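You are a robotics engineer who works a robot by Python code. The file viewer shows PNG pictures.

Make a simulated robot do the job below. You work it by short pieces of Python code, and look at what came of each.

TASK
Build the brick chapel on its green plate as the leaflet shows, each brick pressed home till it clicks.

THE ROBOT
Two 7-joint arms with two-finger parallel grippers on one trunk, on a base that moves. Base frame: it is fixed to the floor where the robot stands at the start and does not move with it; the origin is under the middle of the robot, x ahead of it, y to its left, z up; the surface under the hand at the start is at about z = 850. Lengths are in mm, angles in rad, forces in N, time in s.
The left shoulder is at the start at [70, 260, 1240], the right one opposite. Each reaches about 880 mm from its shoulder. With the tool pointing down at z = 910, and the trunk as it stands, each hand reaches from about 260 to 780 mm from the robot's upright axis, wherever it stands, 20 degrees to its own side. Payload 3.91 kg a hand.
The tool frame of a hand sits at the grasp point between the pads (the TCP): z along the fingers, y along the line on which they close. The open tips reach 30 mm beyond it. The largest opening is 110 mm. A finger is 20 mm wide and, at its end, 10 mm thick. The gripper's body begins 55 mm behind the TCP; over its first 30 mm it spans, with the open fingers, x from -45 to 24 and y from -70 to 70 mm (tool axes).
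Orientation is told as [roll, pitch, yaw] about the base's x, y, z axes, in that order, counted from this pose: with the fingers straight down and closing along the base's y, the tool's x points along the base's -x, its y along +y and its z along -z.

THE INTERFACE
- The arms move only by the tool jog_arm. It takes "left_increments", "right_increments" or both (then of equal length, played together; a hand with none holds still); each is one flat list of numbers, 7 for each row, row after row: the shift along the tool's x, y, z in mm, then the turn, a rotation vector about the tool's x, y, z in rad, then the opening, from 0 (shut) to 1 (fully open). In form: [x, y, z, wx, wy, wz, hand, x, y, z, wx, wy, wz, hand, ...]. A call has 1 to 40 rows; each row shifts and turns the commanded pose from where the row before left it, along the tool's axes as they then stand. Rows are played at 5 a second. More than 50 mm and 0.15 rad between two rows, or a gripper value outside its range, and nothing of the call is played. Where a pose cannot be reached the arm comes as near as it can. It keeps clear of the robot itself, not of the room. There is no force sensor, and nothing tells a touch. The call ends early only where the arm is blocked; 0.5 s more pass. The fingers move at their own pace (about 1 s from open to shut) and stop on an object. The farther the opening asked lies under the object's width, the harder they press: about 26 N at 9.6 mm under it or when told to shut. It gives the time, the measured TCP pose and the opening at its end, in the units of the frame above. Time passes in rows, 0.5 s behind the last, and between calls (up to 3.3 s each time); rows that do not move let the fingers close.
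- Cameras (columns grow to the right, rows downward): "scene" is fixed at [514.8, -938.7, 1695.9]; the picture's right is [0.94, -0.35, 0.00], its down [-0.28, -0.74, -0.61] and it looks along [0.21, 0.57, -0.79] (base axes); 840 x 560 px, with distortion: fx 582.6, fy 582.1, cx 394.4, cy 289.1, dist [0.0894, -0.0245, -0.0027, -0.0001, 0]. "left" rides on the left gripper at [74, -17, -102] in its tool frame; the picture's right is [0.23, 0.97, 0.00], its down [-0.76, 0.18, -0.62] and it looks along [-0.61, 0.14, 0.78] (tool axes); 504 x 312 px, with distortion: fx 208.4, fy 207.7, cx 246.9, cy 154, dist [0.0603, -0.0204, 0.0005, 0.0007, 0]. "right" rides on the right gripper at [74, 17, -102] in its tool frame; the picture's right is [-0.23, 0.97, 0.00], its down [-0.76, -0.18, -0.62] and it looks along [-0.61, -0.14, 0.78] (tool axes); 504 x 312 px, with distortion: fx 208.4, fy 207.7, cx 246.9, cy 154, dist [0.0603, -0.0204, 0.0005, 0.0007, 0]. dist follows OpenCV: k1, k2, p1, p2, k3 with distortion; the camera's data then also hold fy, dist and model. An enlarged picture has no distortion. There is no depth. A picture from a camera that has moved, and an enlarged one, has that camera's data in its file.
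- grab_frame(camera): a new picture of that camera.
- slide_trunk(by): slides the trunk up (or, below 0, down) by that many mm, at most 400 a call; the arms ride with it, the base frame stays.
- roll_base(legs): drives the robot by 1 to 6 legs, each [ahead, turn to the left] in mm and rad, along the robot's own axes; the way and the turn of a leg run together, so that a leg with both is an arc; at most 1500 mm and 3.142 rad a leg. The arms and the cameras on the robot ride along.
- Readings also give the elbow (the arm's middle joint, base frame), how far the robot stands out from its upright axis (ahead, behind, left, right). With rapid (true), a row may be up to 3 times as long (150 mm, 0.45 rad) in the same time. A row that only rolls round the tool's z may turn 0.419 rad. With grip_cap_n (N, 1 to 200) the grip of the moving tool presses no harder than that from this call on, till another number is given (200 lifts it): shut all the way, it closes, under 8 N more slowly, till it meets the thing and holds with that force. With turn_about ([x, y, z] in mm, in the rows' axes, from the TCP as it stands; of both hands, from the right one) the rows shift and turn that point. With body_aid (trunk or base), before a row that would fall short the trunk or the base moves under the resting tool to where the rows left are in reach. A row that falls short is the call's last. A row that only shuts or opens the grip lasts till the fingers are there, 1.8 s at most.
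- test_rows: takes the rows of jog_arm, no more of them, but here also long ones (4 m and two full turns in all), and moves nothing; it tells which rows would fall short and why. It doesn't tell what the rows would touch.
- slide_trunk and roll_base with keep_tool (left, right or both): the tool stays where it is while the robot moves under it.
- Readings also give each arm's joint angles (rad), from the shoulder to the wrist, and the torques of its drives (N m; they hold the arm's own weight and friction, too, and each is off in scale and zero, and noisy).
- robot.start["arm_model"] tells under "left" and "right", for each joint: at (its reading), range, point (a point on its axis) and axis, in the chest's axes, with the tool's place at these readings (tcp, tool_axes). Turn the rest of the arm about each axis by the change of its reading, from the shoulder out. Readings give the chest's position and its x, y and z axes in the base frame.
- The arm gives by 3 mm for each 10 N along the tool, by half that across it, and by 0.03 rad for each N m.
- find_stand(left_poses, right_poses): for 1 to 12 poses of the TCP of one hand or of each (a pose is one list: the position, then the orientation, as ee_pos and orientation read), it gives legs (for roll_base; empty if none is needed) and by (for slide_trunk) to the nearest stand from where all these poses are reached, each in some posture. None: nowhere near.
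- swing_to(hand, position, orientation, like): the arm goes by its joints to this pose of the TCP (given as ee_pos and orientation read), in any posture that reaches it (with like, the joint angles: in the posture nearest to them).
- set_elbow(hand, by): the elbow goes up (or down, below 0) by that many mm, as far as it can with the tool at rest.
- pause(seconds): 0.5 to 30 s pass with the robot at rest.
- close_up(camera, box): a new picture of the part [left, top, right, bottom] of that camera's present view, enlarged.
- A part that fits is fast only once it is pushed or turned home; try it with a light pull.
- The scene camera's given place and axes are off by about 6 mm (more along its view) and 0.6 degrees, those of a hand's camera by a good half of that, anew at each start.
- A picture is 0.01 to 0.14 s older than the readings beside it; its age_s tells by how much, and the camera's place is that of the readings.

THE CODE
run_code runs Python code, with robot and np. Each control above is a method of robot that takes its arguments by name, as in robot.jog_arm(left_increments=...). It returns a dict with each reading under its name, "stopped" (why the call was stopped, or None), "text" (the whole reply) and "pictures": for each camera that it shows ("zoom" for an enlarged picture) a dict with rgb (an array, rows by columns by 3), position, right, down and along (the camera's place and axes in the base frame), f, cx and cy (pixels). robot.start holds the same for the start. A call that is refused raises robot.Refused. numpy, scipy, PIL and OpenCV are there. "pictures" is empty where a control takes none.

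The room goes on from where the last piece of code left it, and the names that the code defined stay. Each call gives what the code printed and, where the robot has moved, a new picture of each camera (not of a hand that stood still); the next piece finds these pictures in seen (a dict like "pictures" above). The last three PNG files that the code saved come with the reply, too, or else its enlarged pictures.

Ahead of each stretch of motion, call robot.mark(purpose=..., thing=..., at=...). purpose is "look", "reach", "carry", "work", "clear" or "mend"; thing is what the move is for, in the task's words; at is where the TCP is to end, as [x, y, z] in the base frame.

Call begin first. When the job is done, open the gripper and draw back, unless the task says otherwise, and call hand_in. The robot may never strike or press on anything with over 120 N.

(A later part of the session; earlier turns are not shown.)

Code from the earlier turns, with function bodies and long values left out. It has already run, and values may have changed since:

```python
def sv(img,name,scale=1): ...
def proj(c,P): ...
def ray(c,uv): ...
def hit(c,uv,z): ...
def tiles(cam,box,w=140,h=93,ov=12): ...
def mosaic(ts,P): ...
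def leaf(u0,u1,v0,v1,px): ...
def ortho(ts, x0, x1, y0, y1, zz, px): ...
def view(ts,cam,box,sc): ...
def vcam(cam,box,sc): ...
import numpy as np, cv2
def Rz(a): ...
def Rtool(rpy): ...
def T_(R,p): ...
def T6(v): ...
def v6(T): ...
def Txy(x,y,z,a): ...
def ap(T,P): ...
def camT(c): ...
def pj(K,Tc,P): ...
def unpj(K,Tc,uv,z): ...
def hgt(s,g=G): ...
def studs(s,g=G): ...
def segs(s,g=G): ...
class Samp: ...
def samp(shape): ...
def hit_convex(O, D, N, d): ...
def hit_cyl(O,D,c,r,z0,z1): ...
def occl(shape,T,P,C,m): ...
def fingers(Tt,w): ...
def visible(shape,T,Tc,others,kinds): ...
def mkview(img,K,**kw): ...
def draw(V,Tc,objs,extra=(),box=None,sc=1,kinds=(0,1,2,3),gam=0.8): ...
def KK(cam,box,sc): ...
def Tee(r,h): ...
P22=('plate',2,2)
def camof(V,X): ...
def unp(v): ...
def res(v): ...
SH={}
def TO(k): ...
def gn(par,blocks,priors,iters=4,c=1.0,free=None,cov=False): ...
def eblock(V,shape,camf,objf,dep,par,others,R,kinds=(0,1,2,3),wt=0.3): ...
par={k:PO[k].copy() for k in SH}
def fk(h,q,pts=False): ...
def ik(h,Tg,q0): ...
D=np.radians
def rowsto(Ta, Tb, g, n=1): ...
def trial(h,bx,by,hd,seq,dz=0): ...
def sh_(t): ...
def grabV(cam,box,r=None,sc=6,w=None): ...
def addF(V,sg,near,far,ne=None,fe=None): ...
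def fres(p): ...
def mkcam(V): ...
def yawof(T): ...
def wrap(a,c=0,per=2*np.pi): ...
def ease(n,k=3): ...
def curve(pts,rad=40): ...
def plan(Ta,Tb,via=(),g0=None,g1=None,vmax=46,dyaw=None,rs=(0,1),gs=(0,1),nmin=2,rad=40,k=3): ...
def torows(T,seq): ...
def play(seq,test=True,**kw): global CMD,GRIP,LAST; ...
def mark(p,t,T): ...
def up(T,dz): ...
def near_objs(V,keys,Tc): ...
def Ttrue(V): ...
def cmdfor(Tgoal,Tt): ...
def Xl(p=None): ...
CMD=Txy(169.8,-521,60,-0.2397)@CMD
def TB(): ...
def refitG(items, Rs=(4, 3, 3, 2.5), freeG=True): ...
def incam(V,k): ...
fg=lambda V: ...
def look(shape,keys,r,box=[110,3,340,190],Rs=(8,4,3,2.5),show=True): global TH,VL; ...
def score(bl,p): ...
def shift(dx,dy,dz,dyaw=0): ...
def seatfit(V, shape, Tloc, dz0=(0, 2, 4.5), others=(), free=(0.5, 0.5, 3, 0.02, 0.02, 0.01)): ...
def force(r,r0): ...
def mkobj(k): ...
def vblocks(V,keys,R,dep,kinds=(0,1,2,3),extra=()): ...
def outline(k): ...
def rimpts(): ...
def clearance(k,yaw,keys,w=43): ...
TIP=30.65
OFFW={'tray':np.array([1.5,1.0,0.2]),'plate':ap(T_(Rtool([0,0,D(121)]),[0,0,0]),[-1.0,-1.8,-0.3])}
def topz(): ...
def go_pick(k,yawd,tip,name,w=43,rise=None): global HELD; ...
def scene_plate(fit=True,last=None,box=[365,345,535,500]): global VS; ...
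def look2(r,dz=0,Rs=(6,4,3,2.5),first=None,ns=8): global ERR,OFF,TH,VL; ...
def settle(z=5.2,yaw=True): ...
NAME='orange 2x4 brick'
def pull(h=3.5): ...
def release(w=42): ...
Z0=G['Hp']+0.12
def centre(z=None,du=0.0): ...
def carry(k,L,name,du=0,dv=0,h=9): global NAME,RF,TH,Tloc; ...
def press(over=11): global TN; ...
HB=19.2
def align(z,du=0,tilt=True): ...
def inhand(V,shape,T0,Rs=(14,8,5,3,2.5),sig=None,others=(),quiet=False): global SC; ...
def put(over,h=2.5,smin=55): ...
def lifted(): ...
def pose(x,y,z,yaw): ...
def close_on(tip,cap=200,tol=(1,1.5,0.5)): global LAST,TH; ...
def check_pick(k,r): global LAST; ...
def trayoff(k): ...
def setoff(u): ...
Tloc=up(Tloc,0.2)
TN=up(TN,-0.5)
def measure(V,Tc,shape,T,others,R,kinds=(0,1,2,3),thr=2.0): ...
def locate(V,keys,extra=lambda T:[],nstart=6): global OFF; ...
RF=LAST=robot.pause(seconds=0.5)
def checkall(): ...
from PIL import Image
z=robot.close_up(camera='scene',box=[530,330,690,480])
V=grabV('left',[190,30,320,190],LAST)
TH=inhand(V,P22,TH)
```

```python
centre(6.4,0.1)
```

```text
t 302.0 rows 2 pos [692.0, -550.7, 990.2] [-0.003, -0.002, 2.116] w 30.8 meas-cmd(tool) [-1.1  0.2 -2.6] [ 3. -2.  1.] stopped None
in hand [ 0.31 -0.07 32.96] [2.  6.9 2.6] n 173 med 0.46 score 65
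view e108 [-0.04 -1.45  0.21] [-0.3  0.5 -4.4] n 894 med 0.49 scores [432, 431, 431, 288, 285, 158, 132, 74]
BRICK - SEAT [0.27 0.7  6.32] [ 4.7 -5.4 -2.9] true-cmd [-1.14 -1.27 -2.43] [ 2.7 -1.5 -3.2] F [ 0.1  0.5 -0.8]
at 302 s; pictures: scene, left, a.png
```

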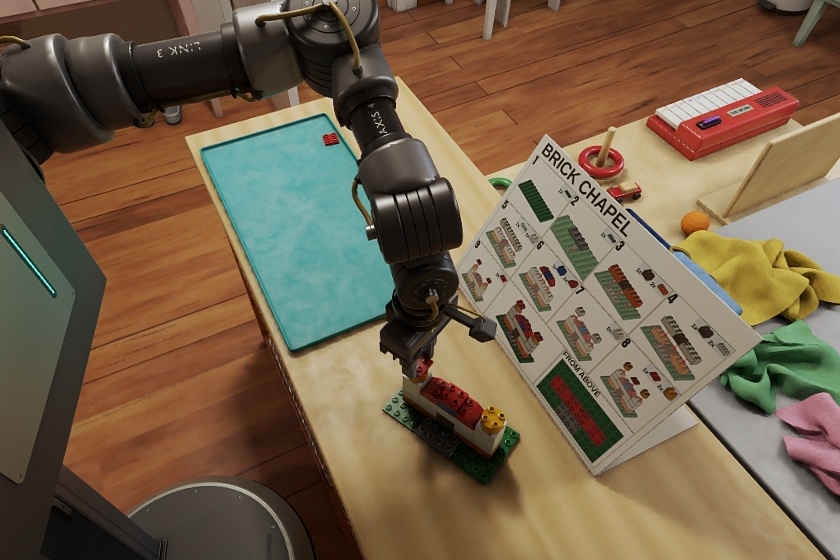

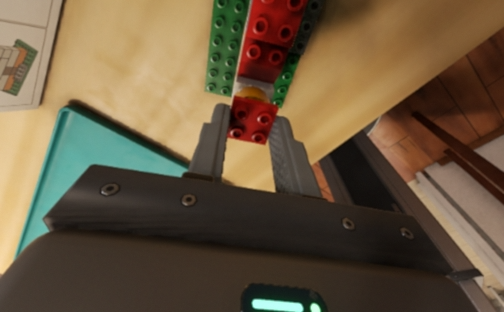

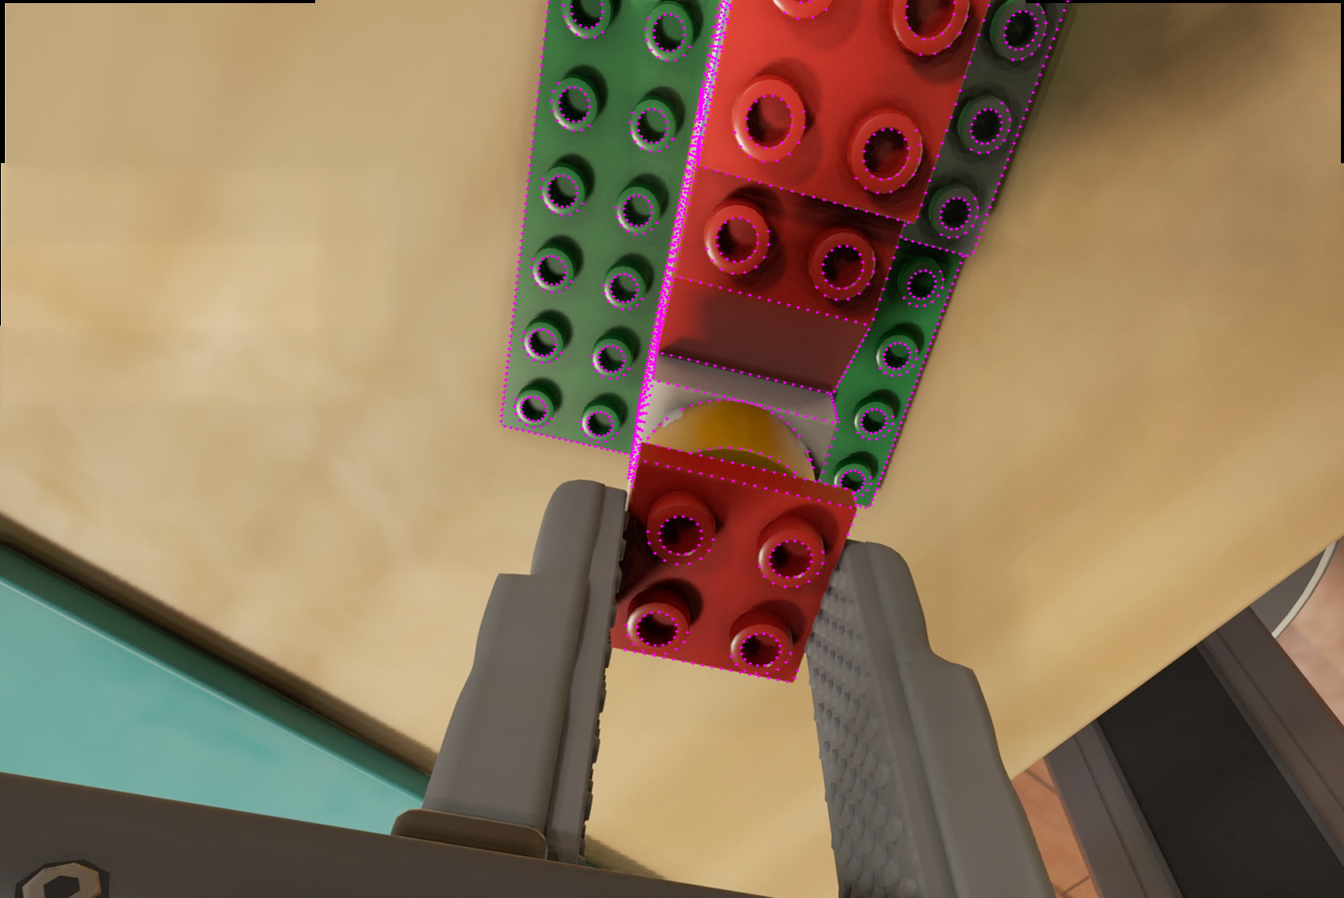

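```python
press(10)
```

```text
t 303.7 rows 8 pos [692.7, -551.3, 984.6] [-0.01, 0.003, 2.119] w 30.9 meas-cmd(tool) [  0.1  -0.8 -13.4] [10.  3. -2.] stopped None
in hand [ 0.34 -0.11 32.7 ] [0.3 5.4 5.2] n 173 med 0.43 score 65
view e109 [-1.36 -0.47  1.03] [-1.7  0.7 -2.5] n 883 med 0.48 scores [442, 442, 442, 441, 441, 441, 440, 271, 267, 168]
BRICK - SEAT [0.02 0.24 0.16] [ 8.6 -9.1 -4.4] true-cmd [ -1.31  -1.28 -12.33] [ 8.3  3.7 -4.3] F [ -1.2  -3.2 -19.9]
at 304 s; pictures: scene, left, a.png
```

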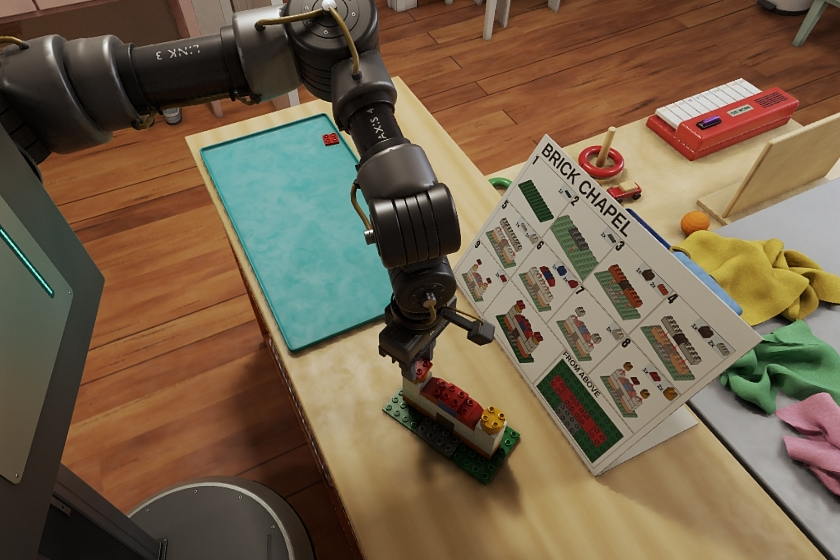

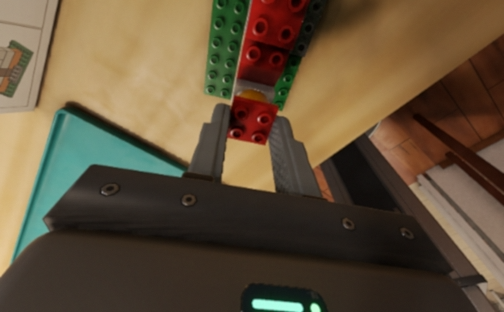

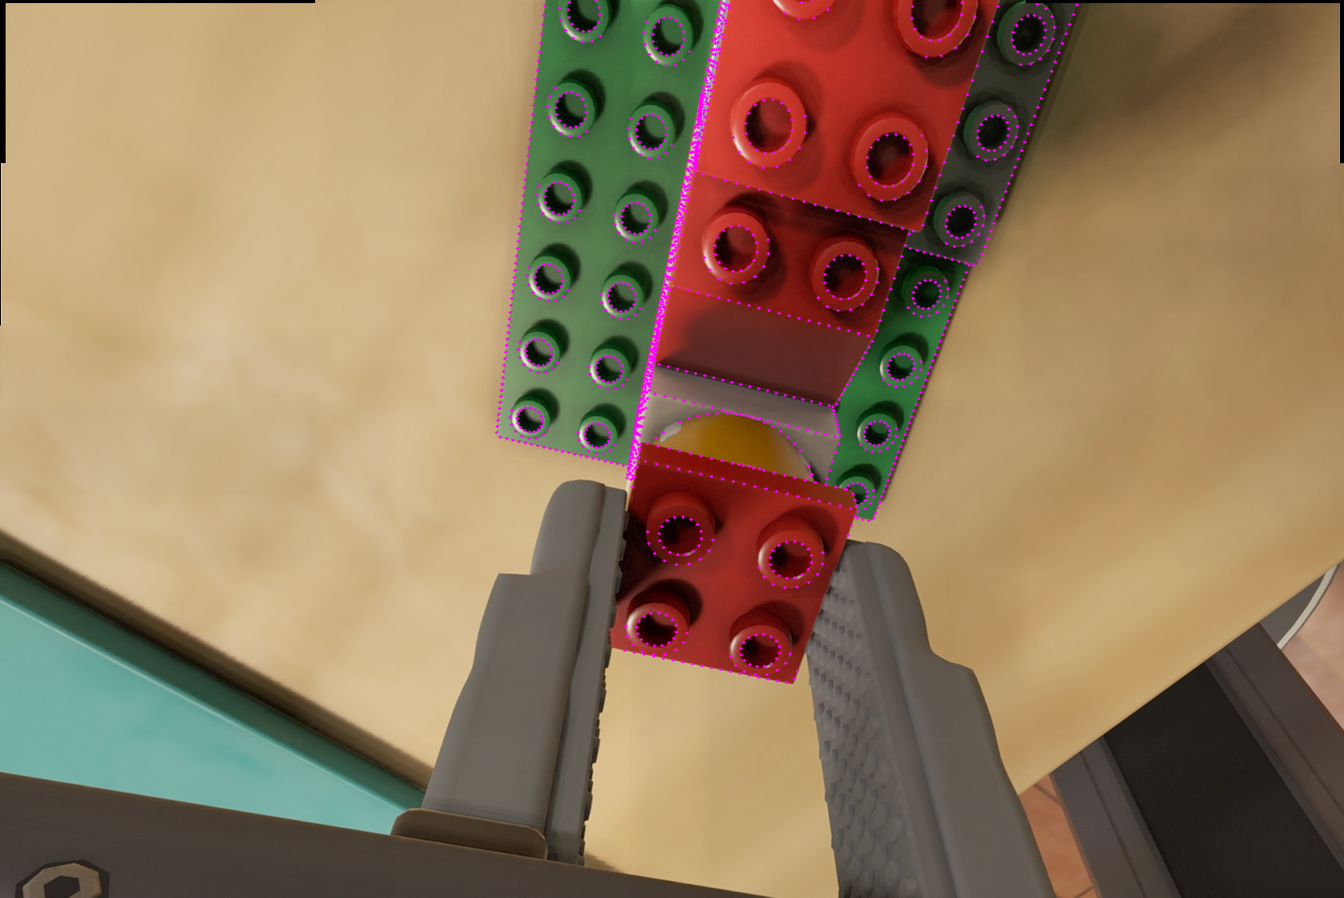

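```python
z=robot.close_up(camera='scene',box=[385,350,455,420]); im=z['pictures']['zoom']['rgb']; Image.fromarray((255*(im/255.)**0.7).astype('uint8')).save('l1.png')
z=robot.close_up(camera='scene',box=[455,400,525,470]); im=z['pictures']['zoom']['rgb']; Image.fromarray((255*(im/255.)**0.7).astype('uint8')).save('l2.png')
```

```text
at 304 s; pictures: l1.png, l2.png
```

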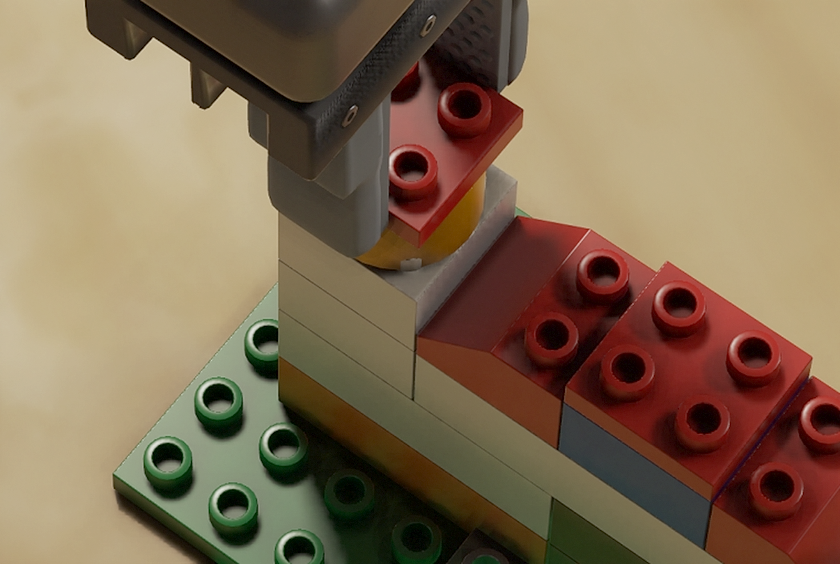

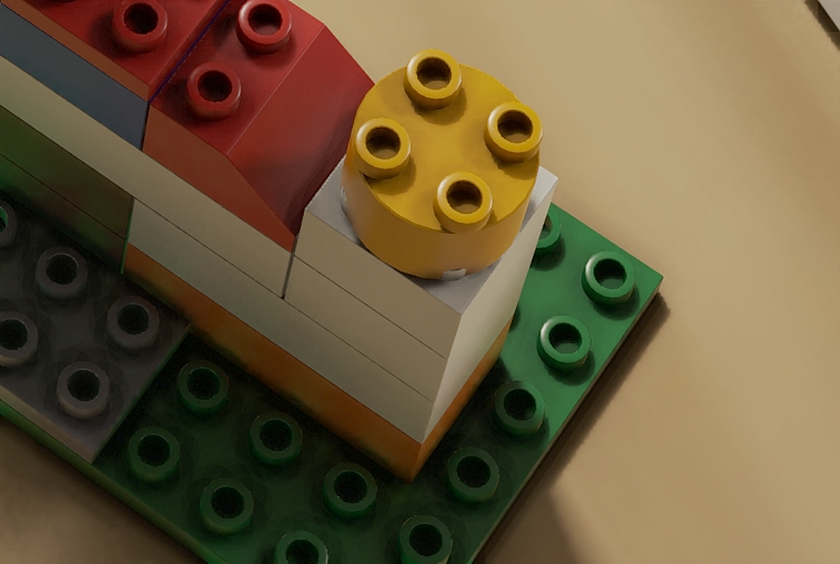

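```python
pull(2.0); lifted()
z=robot.close_up(camera='scene',box=[385,350,455,420]); im=z['pictures']['zoom']['rgb']; Image.fromarray((255*(im/255.)**0.7).astype('uint8')).save('l1.png')
```

```text
t 304.7 rows 3 pos [692.2, -550.3, 985.0] [-0.005, -0.003, 2.117] w 30.8 meas-cmd(tool) [-1.1 -0.9 -1.8] [ 5. -3.  0.] stopped None
hand rose by (reading) 0.4
in hand [ 0.31 -0.1  32.71] [0.4 5.4 5.4] n 174 med 0.41 score 65
view e110 [-0.29 -0.74  1.31] [-1.3  7.9 -4.4] n 885 med 0.48 scores [432, 432, 373, 356, 270, 237, 228, 151]
BRICK - SEAT [-0.01  0.44  0.27] [  4.1 -10.3  -4.7] true-cmd [-1.36 -1.64 -0.45] [ 3.7  5.  -4.2] F [ 1.6 -0.9  0.9]
plate lifted by 1.0 [-0.37  -0.217 -0.003]
at 305 s; pictures: scene, a.png, l1.png
```

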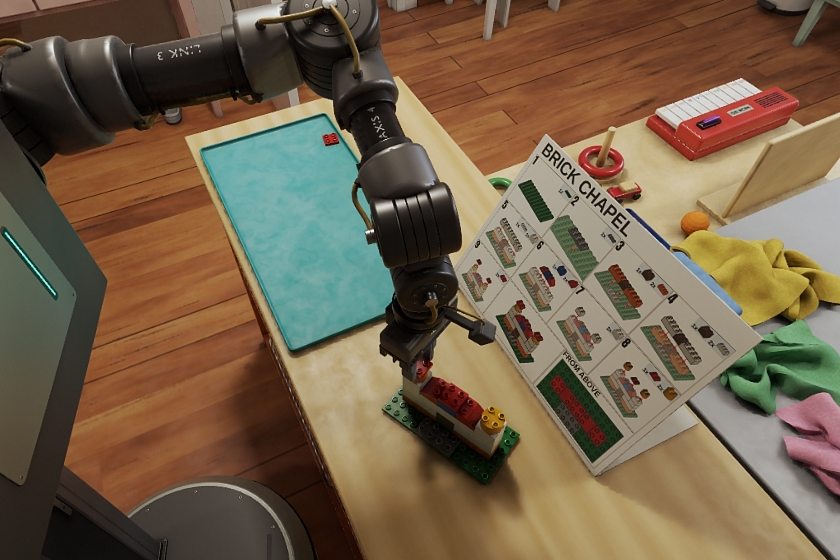

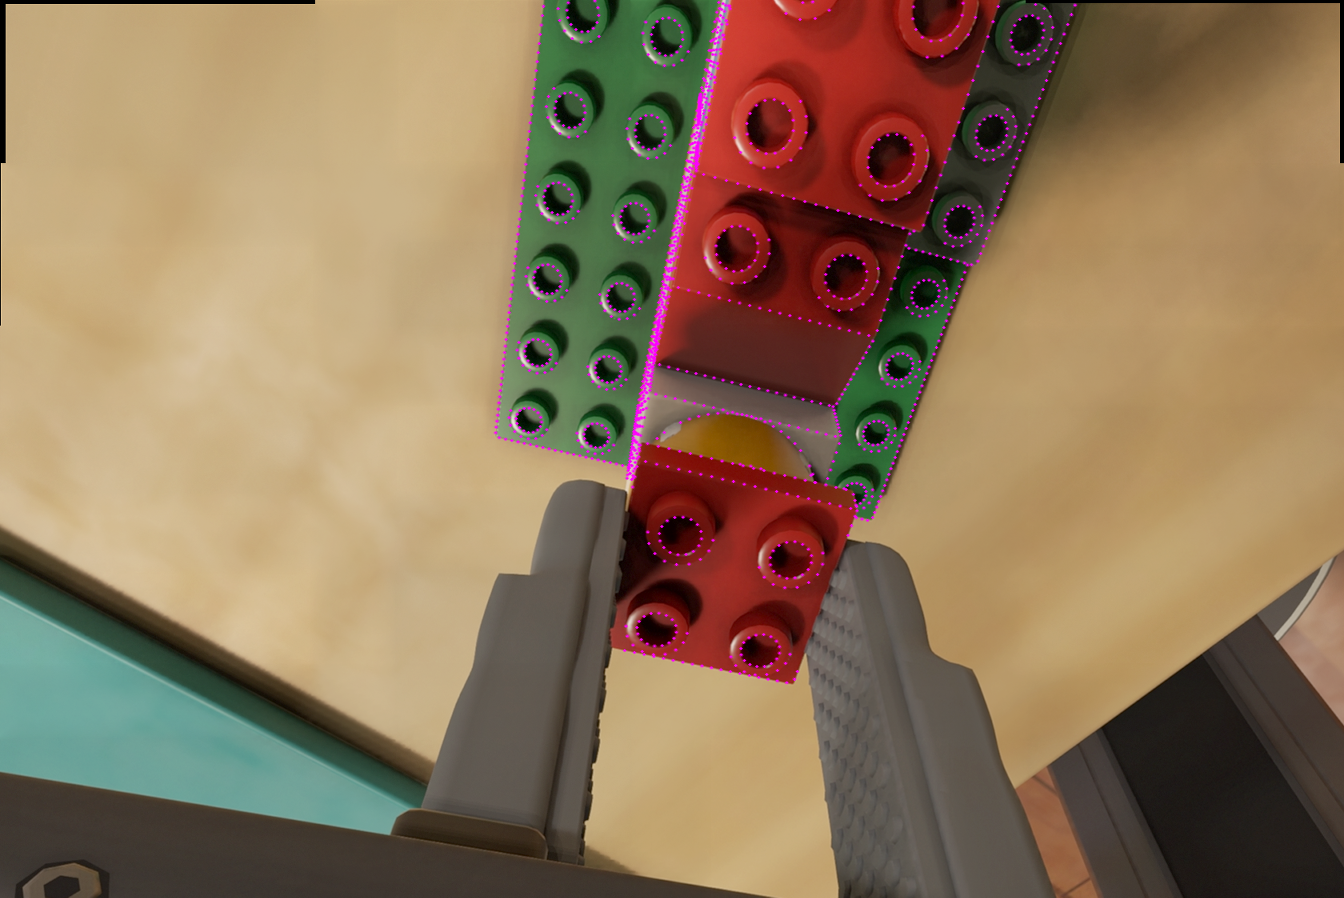

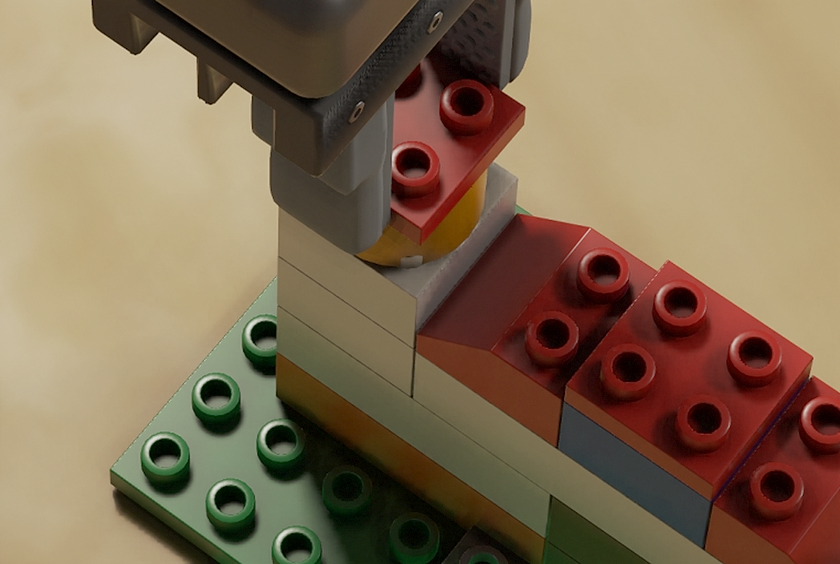

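```python
print(par['rp1'],par['zt'],TIP,OFFW)
V=grabV('scene',[300,108,370,170])
k='rp1'
yaw=wrap(par[k][2],D(176.6),np.pi/2); Tg=pose(par[k][0],par[k][1],par['zt'][0]+TIP+4,yaw)
print(np.degrees(yaw))
sv(draw(V,mkcam(V)(par),[(SH[k],mkobj(k)(par))],fingers(Tg,42),gam=0.8,sc=1.0),'a.png')
```

```text
[751.29653589 111.28543102  -0.06017213] [854.07252242] 30.65 {'tray': array([-2.37640083,  1.80416962,  1.94639982]), 'plate': array([0.28256084, 1.94165731, 1.81734763])}
176.55239104320555
at 305 s; pictures: a.png
```

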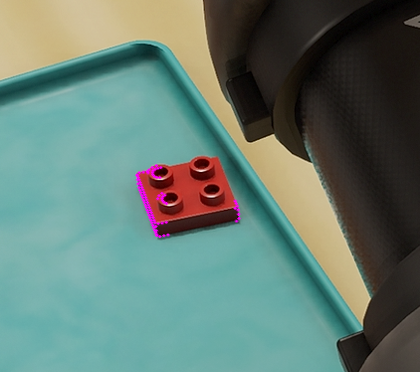

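```python
Tloc=up(Tloc,0.2); TN=up(TN,-0.3)
release(); trayoff('rp1'); go_pick('rp1',176.6,4,'red 2x2 plate',w=41); scene_plate(last='rp2',box=[365,330,535,500])
```

```text
t 305.5 rows 3 pos [690.9, -550.2, 984.5] [-0.004, 0.0, 2.118] w 41.7 meas-cmd(tool) [-1.8  0.2 -3.8] [ 4. -0. -1.] stopped None
t 310.2 rows 21 pos [752.4, 109.8, 890.6] [-0.006, -0.003, 3.075] w 41.7 meas-cmd(tool) [-2.5 -1.4 -3.7] [ 6. -3. -2.] stopped None
view e111 [ 0.41 -0.44  0.97] [ 0.2 -4.2 -0.7] n 227 med 0.39 scores [109, 109, 109, 109, 109, 58]
in hand [-1.37 -1.35 35.76] [-6.2  8.  -5.5] n 227 med 0.39 score 110
offw [-1.97  1.39  2.91] tip over floor 5.11
plate [ 725.43  -604.655   -1.02 ] moved [-0.763  0.105  0.001] med 0.44
piece - seat [0.03 0.03 0.81] [-0.5 -0.5 -0.7] score 111 sd z 0.21
at 311 s; pictures: scene, left, a.png, b.png
```

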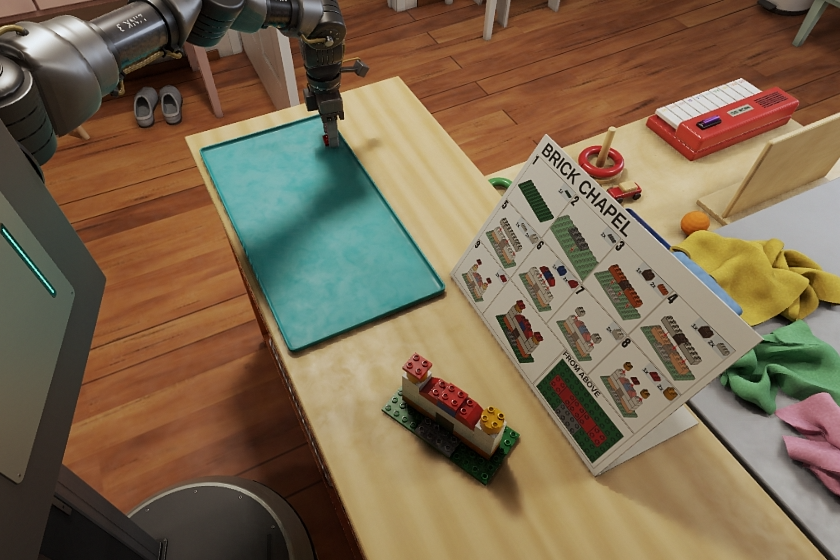

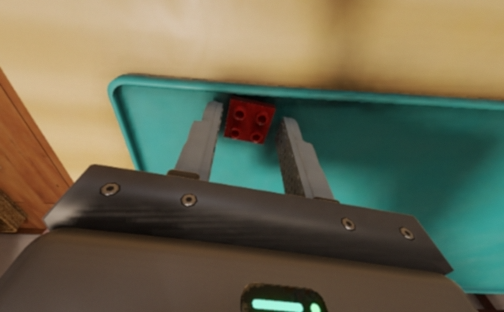

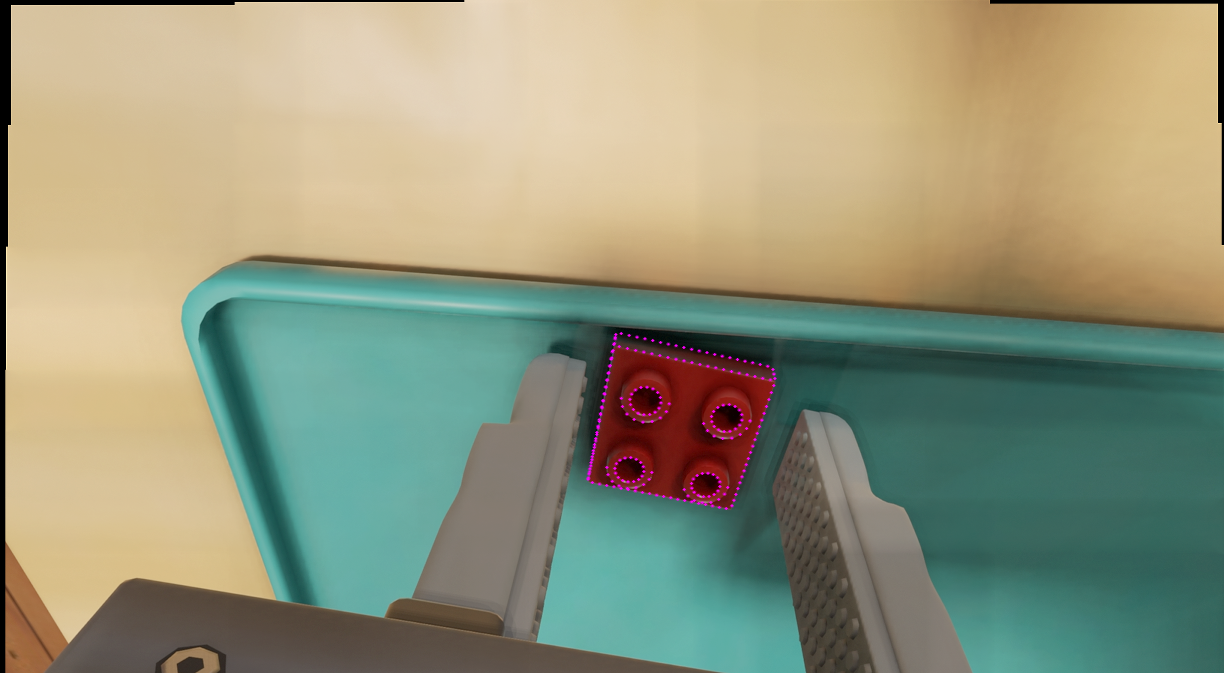

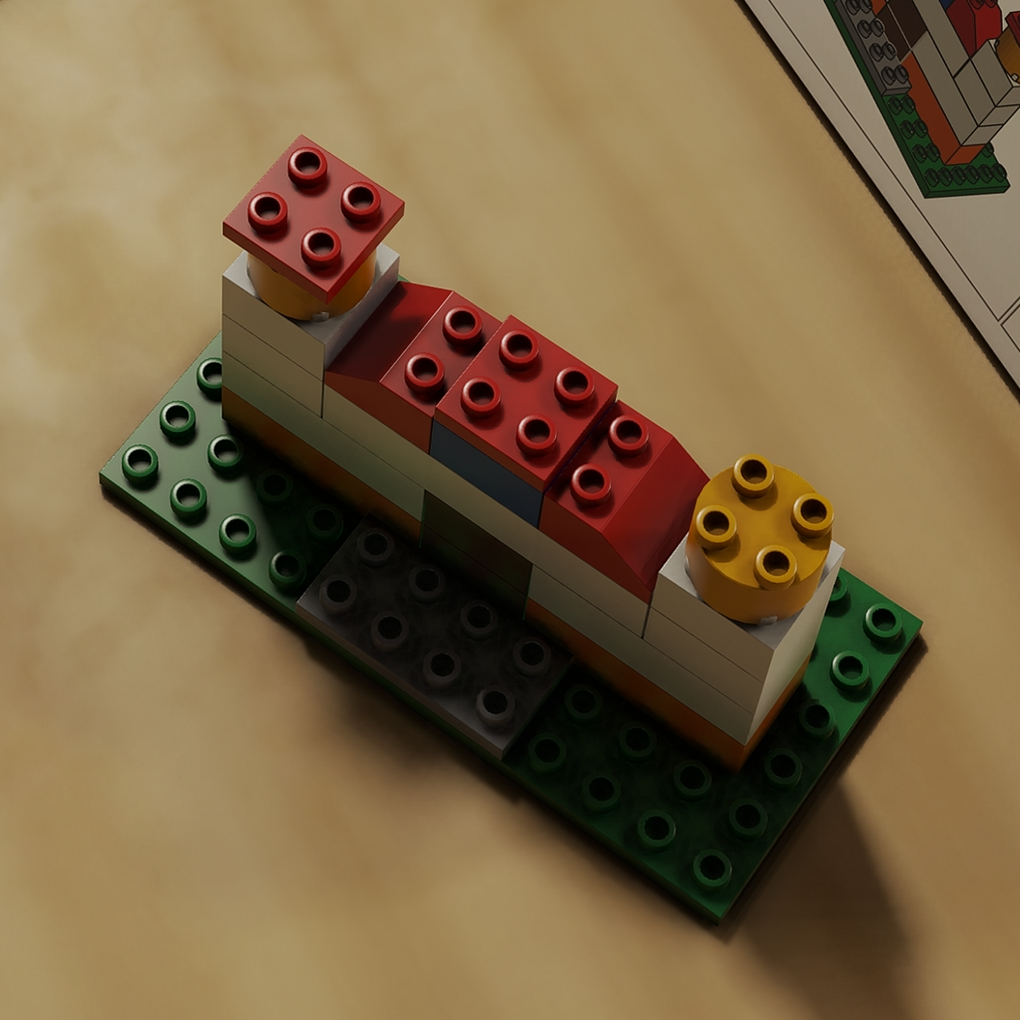

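```python
import cv2
P=seen['scene']; K=np.array([[582.6,0,394.4],[0,582.1,289.1],[0,0,1]]); dist=np.array([0.0894,-0.0245,-0.0027,-0.0001,0])
def ray(u,v):
    x,y=cv2.undistortPoints(np.array([[[u,v]]],float),K,dist)[0,0]
    return np.array(P['position'],float), x*np.array(P['right'])+y*np.array(P['down'])+np.array(P['along'])
def bp(u,v,z):
    o,d=ray(u,v); return o+d*(z-o[2])/d[2]
A=bp(452,276,851); B=bp(597,473,851); print(A.round(),B.round())
for z in (950,1000,1030,1060,1100):
    a=bp(548,135,z); b=bp(762,340,z); print(z,a.round(),b.round(),np.linalg.norm(a-b).round(),np.linalg.norm(A-B).round(), np.dot(a-A,B-A)/np.linalg.norm(B-A))
print(topz())
```

```text
[ 854. -340.  851.] [ 900. -751.  851.]
950 [1139. -148.  950.] [1189. -682.  950.] 537.0 413.0 -159.8207298617838
1000 [1097. -201. 1000.] [1144. -699. 1000.] 501.0 413.0 -111.7273780852062
1030 [1072. -232. 1030.] [1116. -709. 1030.] 479.0 413.0 -82.87136701925947
1060 [1047. -264. 1060.] [1089. -720. 1060.] 457.0 413.0 -54.01535595331286
1100 [1014. -307. 1100.] [1053. -734. 1100.] 429.0 413.0 -15.540674532050776
961.3405407442673
at 311 s; pictures: none, as the robot has not moved
```

```python
close_on(1.0); setoff(64)
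V=grabV('left',[190,30,320,190],LAST); TH=inhand(V,P22,TH); print('below tips',TH[2,3]-TIP)
assert -0.3<TH[2,3]-TIP<2.4
carry('rp1',Txy(64,0,Z0+5*HB,0),'red 2x2 plate',h=8.5)
```

```text
t 312.0 rows 2 pos [752.1, 111.5, 886.8] [-0.006, -0.003, 3.075] w 30.9 meas-cmd(tool) [-1.6 -1.7 -4. ] [ 6. -3. -2.] stopped None
w 30.9
in hand [ 0.44 -0.11 32.15] [1.1 9.6 8.4] n 175 med 0.3 score 77
below tips 1.503466474121602
in hand [ 0.42 -0.1  32.2 ] [1.4 9.3 8.5] n 175 med 0.31 score 77
t 317.9 rows 24 pos [757.0, -657.8, 993.9] [-0.002, 0.003, 2.126] w 30.9 meas-cmd(tool) [-3.6 -1.5 -3.1] [ 2.  3. -4.] stopped None
in hand [ 0.3  -0.08 32.23] [ 1.3 -0.4  9.1] n 173 med 0.36 score 67
view e112 [-0.67 -1.84  0.02] [-2.4 -0.6 -0.4] n 1284 med 0.34 scores [683, 682, 682, 682, 682, 682, 681, 167]
BRICK - SEAT [-0.56 -0.65 10.23] [ 0.9 -2.  -4.2] true-cmd [-2.33 -1.64 -2.36] [-0.4  2.4 -4.4] F [0. 0. 0.]
offw [0.17 2.84 2.36]
at 319 s; pictures: scene, left, a.png
```

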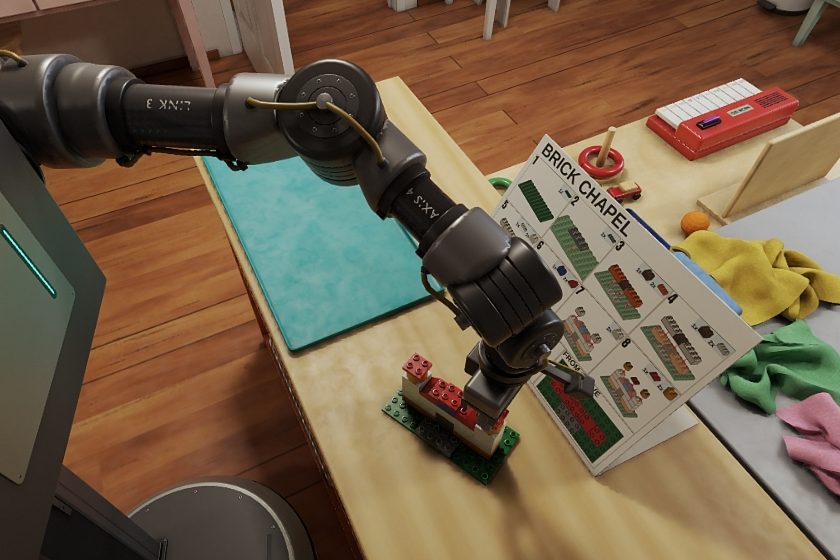

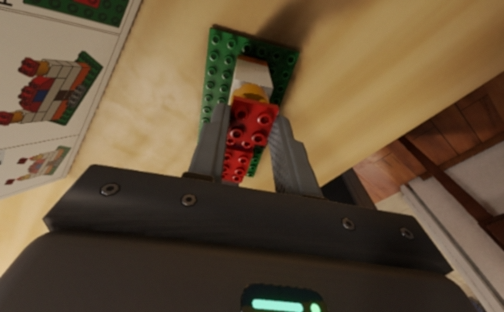

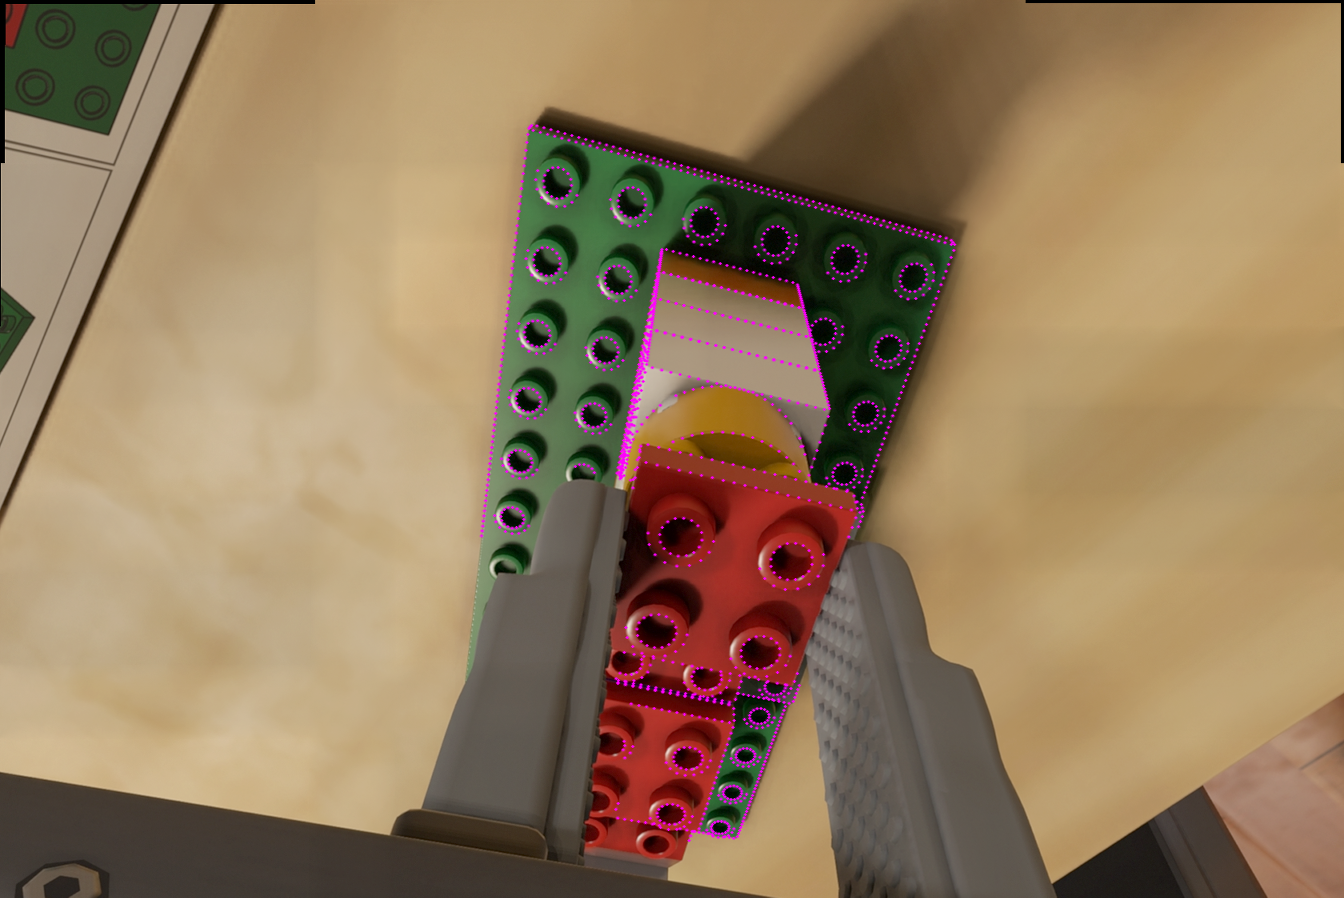

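```python
centre(6.4,0.1)
```

```text
t 319.5 rows 2 pos [758.0, -660.4, 990.6] [-0.001, 0.003, 2.126] w 30.9 meas-cmd(tool) [-1.5 -0.3 -3.6] [ 1.  3. -4.] stopped None
in hand [ 0.32 -0.09 32.22] [ 0.9 -0.6  8.8] n 174 med 0.36 score 71
view e113 [-0.48 -1.59  0.53] [-2.  -0.4 -0.5] n 1262 med 0.34 scores [670, 669, 668, 668, 668, 667, 667, 276]
BRICK - SEAT [0.47 0.22 7.13] [-0.1 -2.  -3.8] true-cmd [-1.99 -1.87 -3.09] [-1.   2.6 -4.5] F [-1.1  0.5  3. ]
at 319 s; pictures: scene, left, a.png
```

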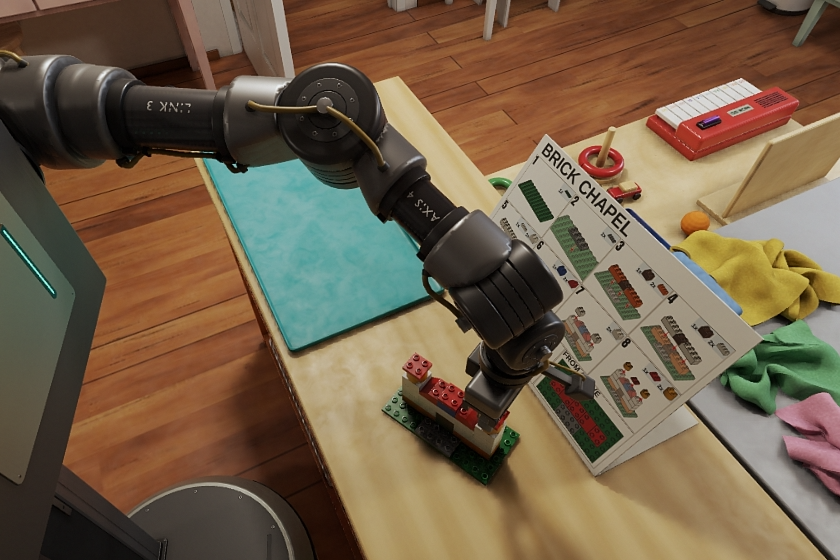

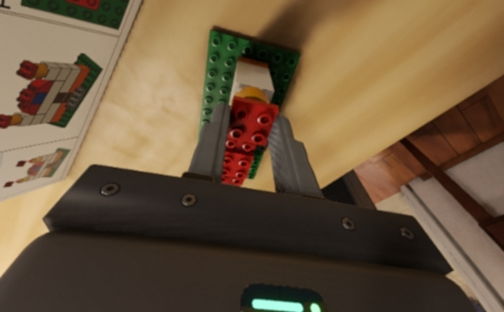

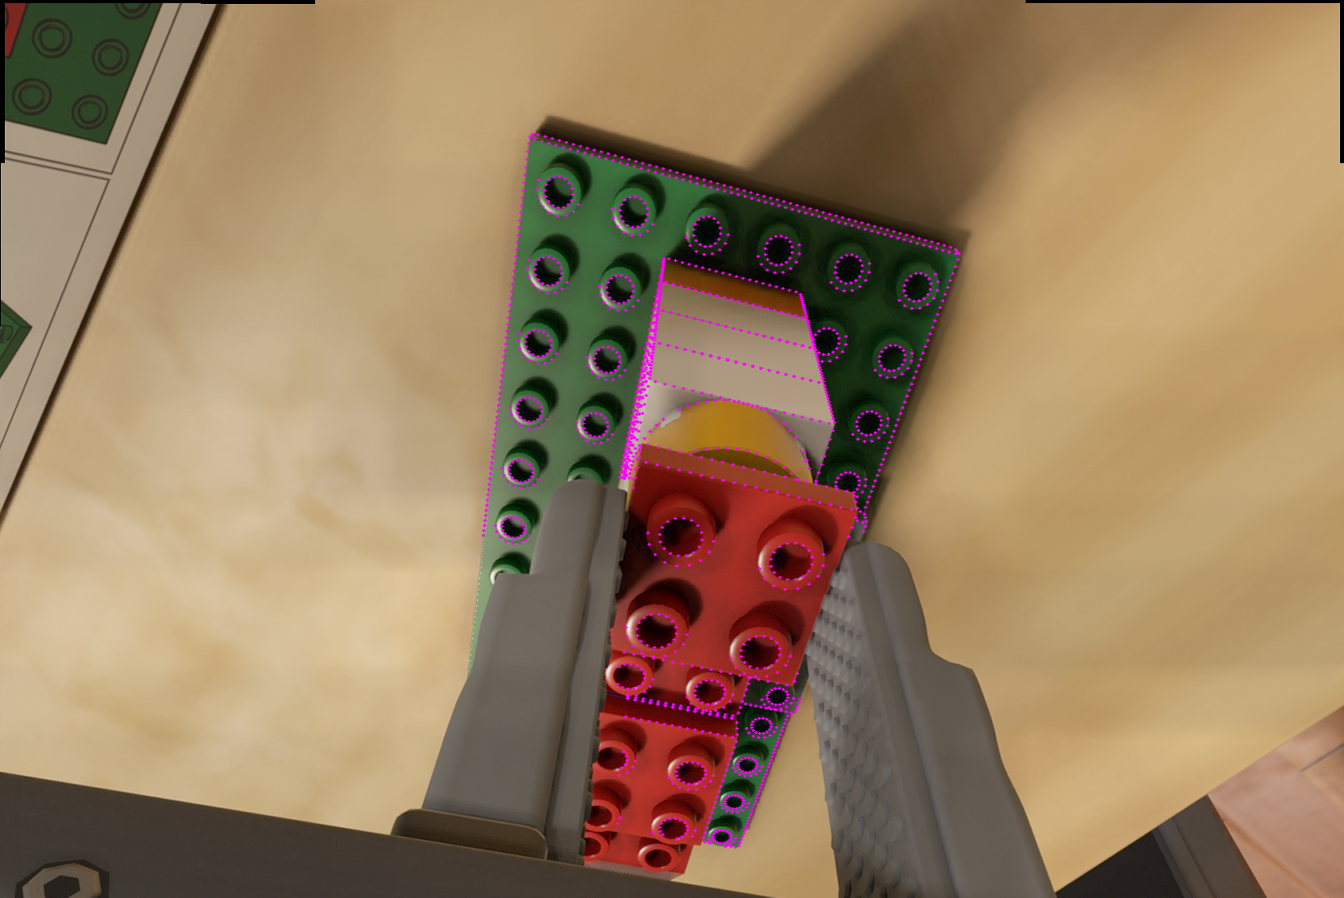

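```python
press(10)
```

```text
t 321.2 rows 8 pos [758.0, -660.6, 987.0] [-0.009, 0.007, 2.125] w 30.9 meas-cmd(tool) [ -0.9  -0.4 -17.2] [ 9.  7. -3.] stopped None
in hand [ 0.24 -0.1  30.94] [ 1.  -6.9  4.1] n 172 med 0.34 score 72
view e114 [-1.57 -1.9   0.64] [-4.4  3.7 -1.9] n 1205 med 0.34 scores [637, 636, 636, 636, 636, 636, 298, 297, 248, 211]
BRICK - SEAT [-0.28  0.63  4.71] [ 5.6 -3.8  1.3] true-cmd [ -2.43  -2.31 -16.51] [ 4.6 10.7 -4.9] F [  0.4  -2.3 -26.6]
at 321 s; pictures: scene, right, left, a.png
```

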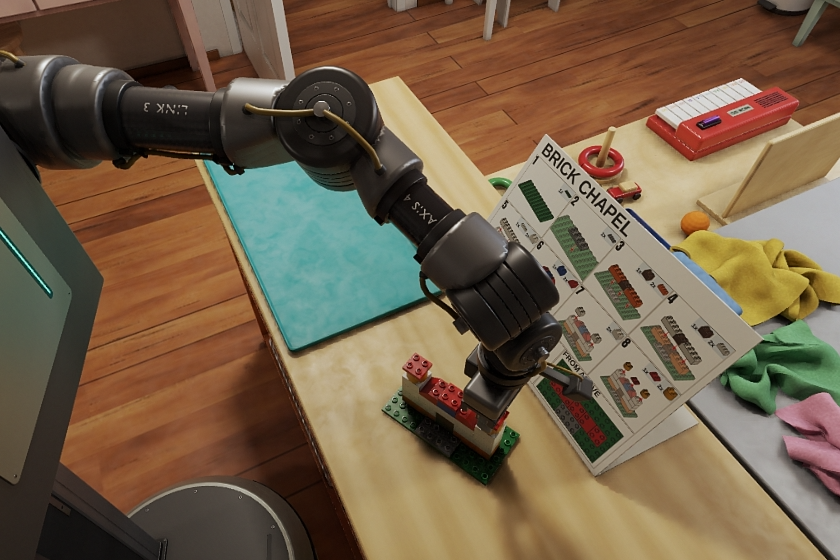

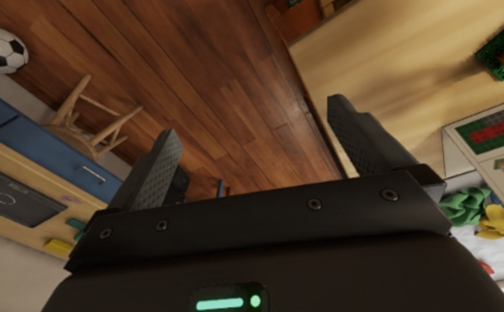

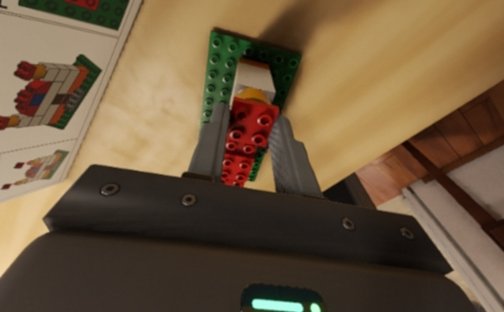

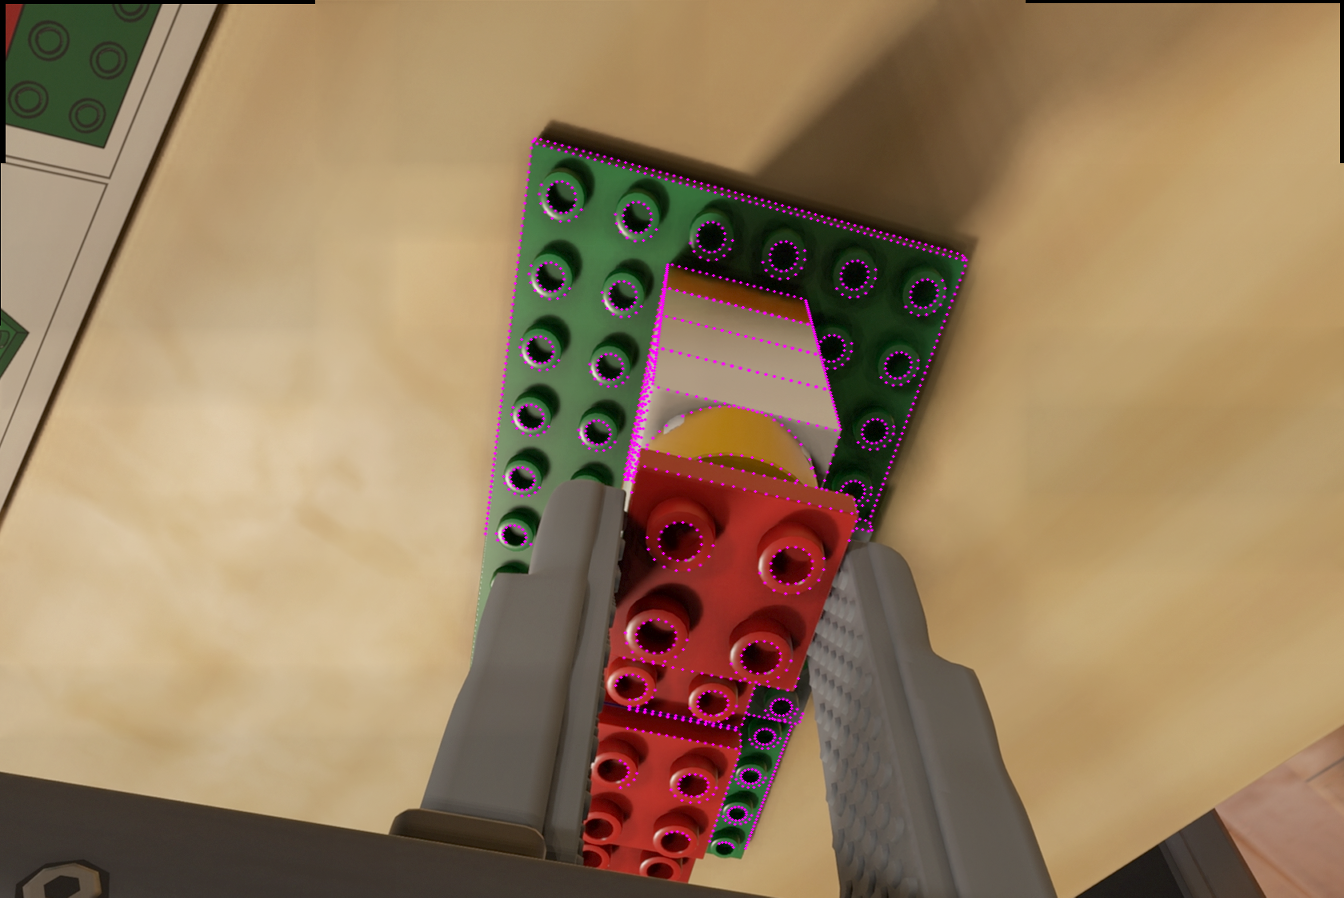

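```python
mark('mend',NAME,up(Ttrue(VL),1.5))
T1=up(CMD,8); T2=up(CMD,14.5); T3=shift(0.3,-0.3,15.5)
r=play([(T1,0),(T2,0),(T3,0),(T3,0)]); look2(r,dz=14)
```

```text
t 322.4 rows 4 pos [758.5, -660.3, 989.5] [-0.003, 0.002, 2.126] w 30.8 meas-cmd(tool) [-1.2 -1.3 -4.2] [ 3.  2. -4.] stopped None
in hand [ 0.19 -0.08 30.9 ] [  1.7 -10.8   4.1] n 174 med 0.33 score 74
view e115 [-0.08 -0.97  4.27] [ -2.8 -21.8  -0.8] n 1247 med 0.38 scores [656, 656, 655, 655, 655, 655, 654, 342]
BRICK - SEAT [0.23 0.13 3.61] [ 1.8 30.6  1.2] true-cmd [-1.23 -2.27  0.12] [  0.2 -19.8  -4.8] F [ 0.6 -1.   2.3]
at 322 s; pictures: scene, right, a.png
```

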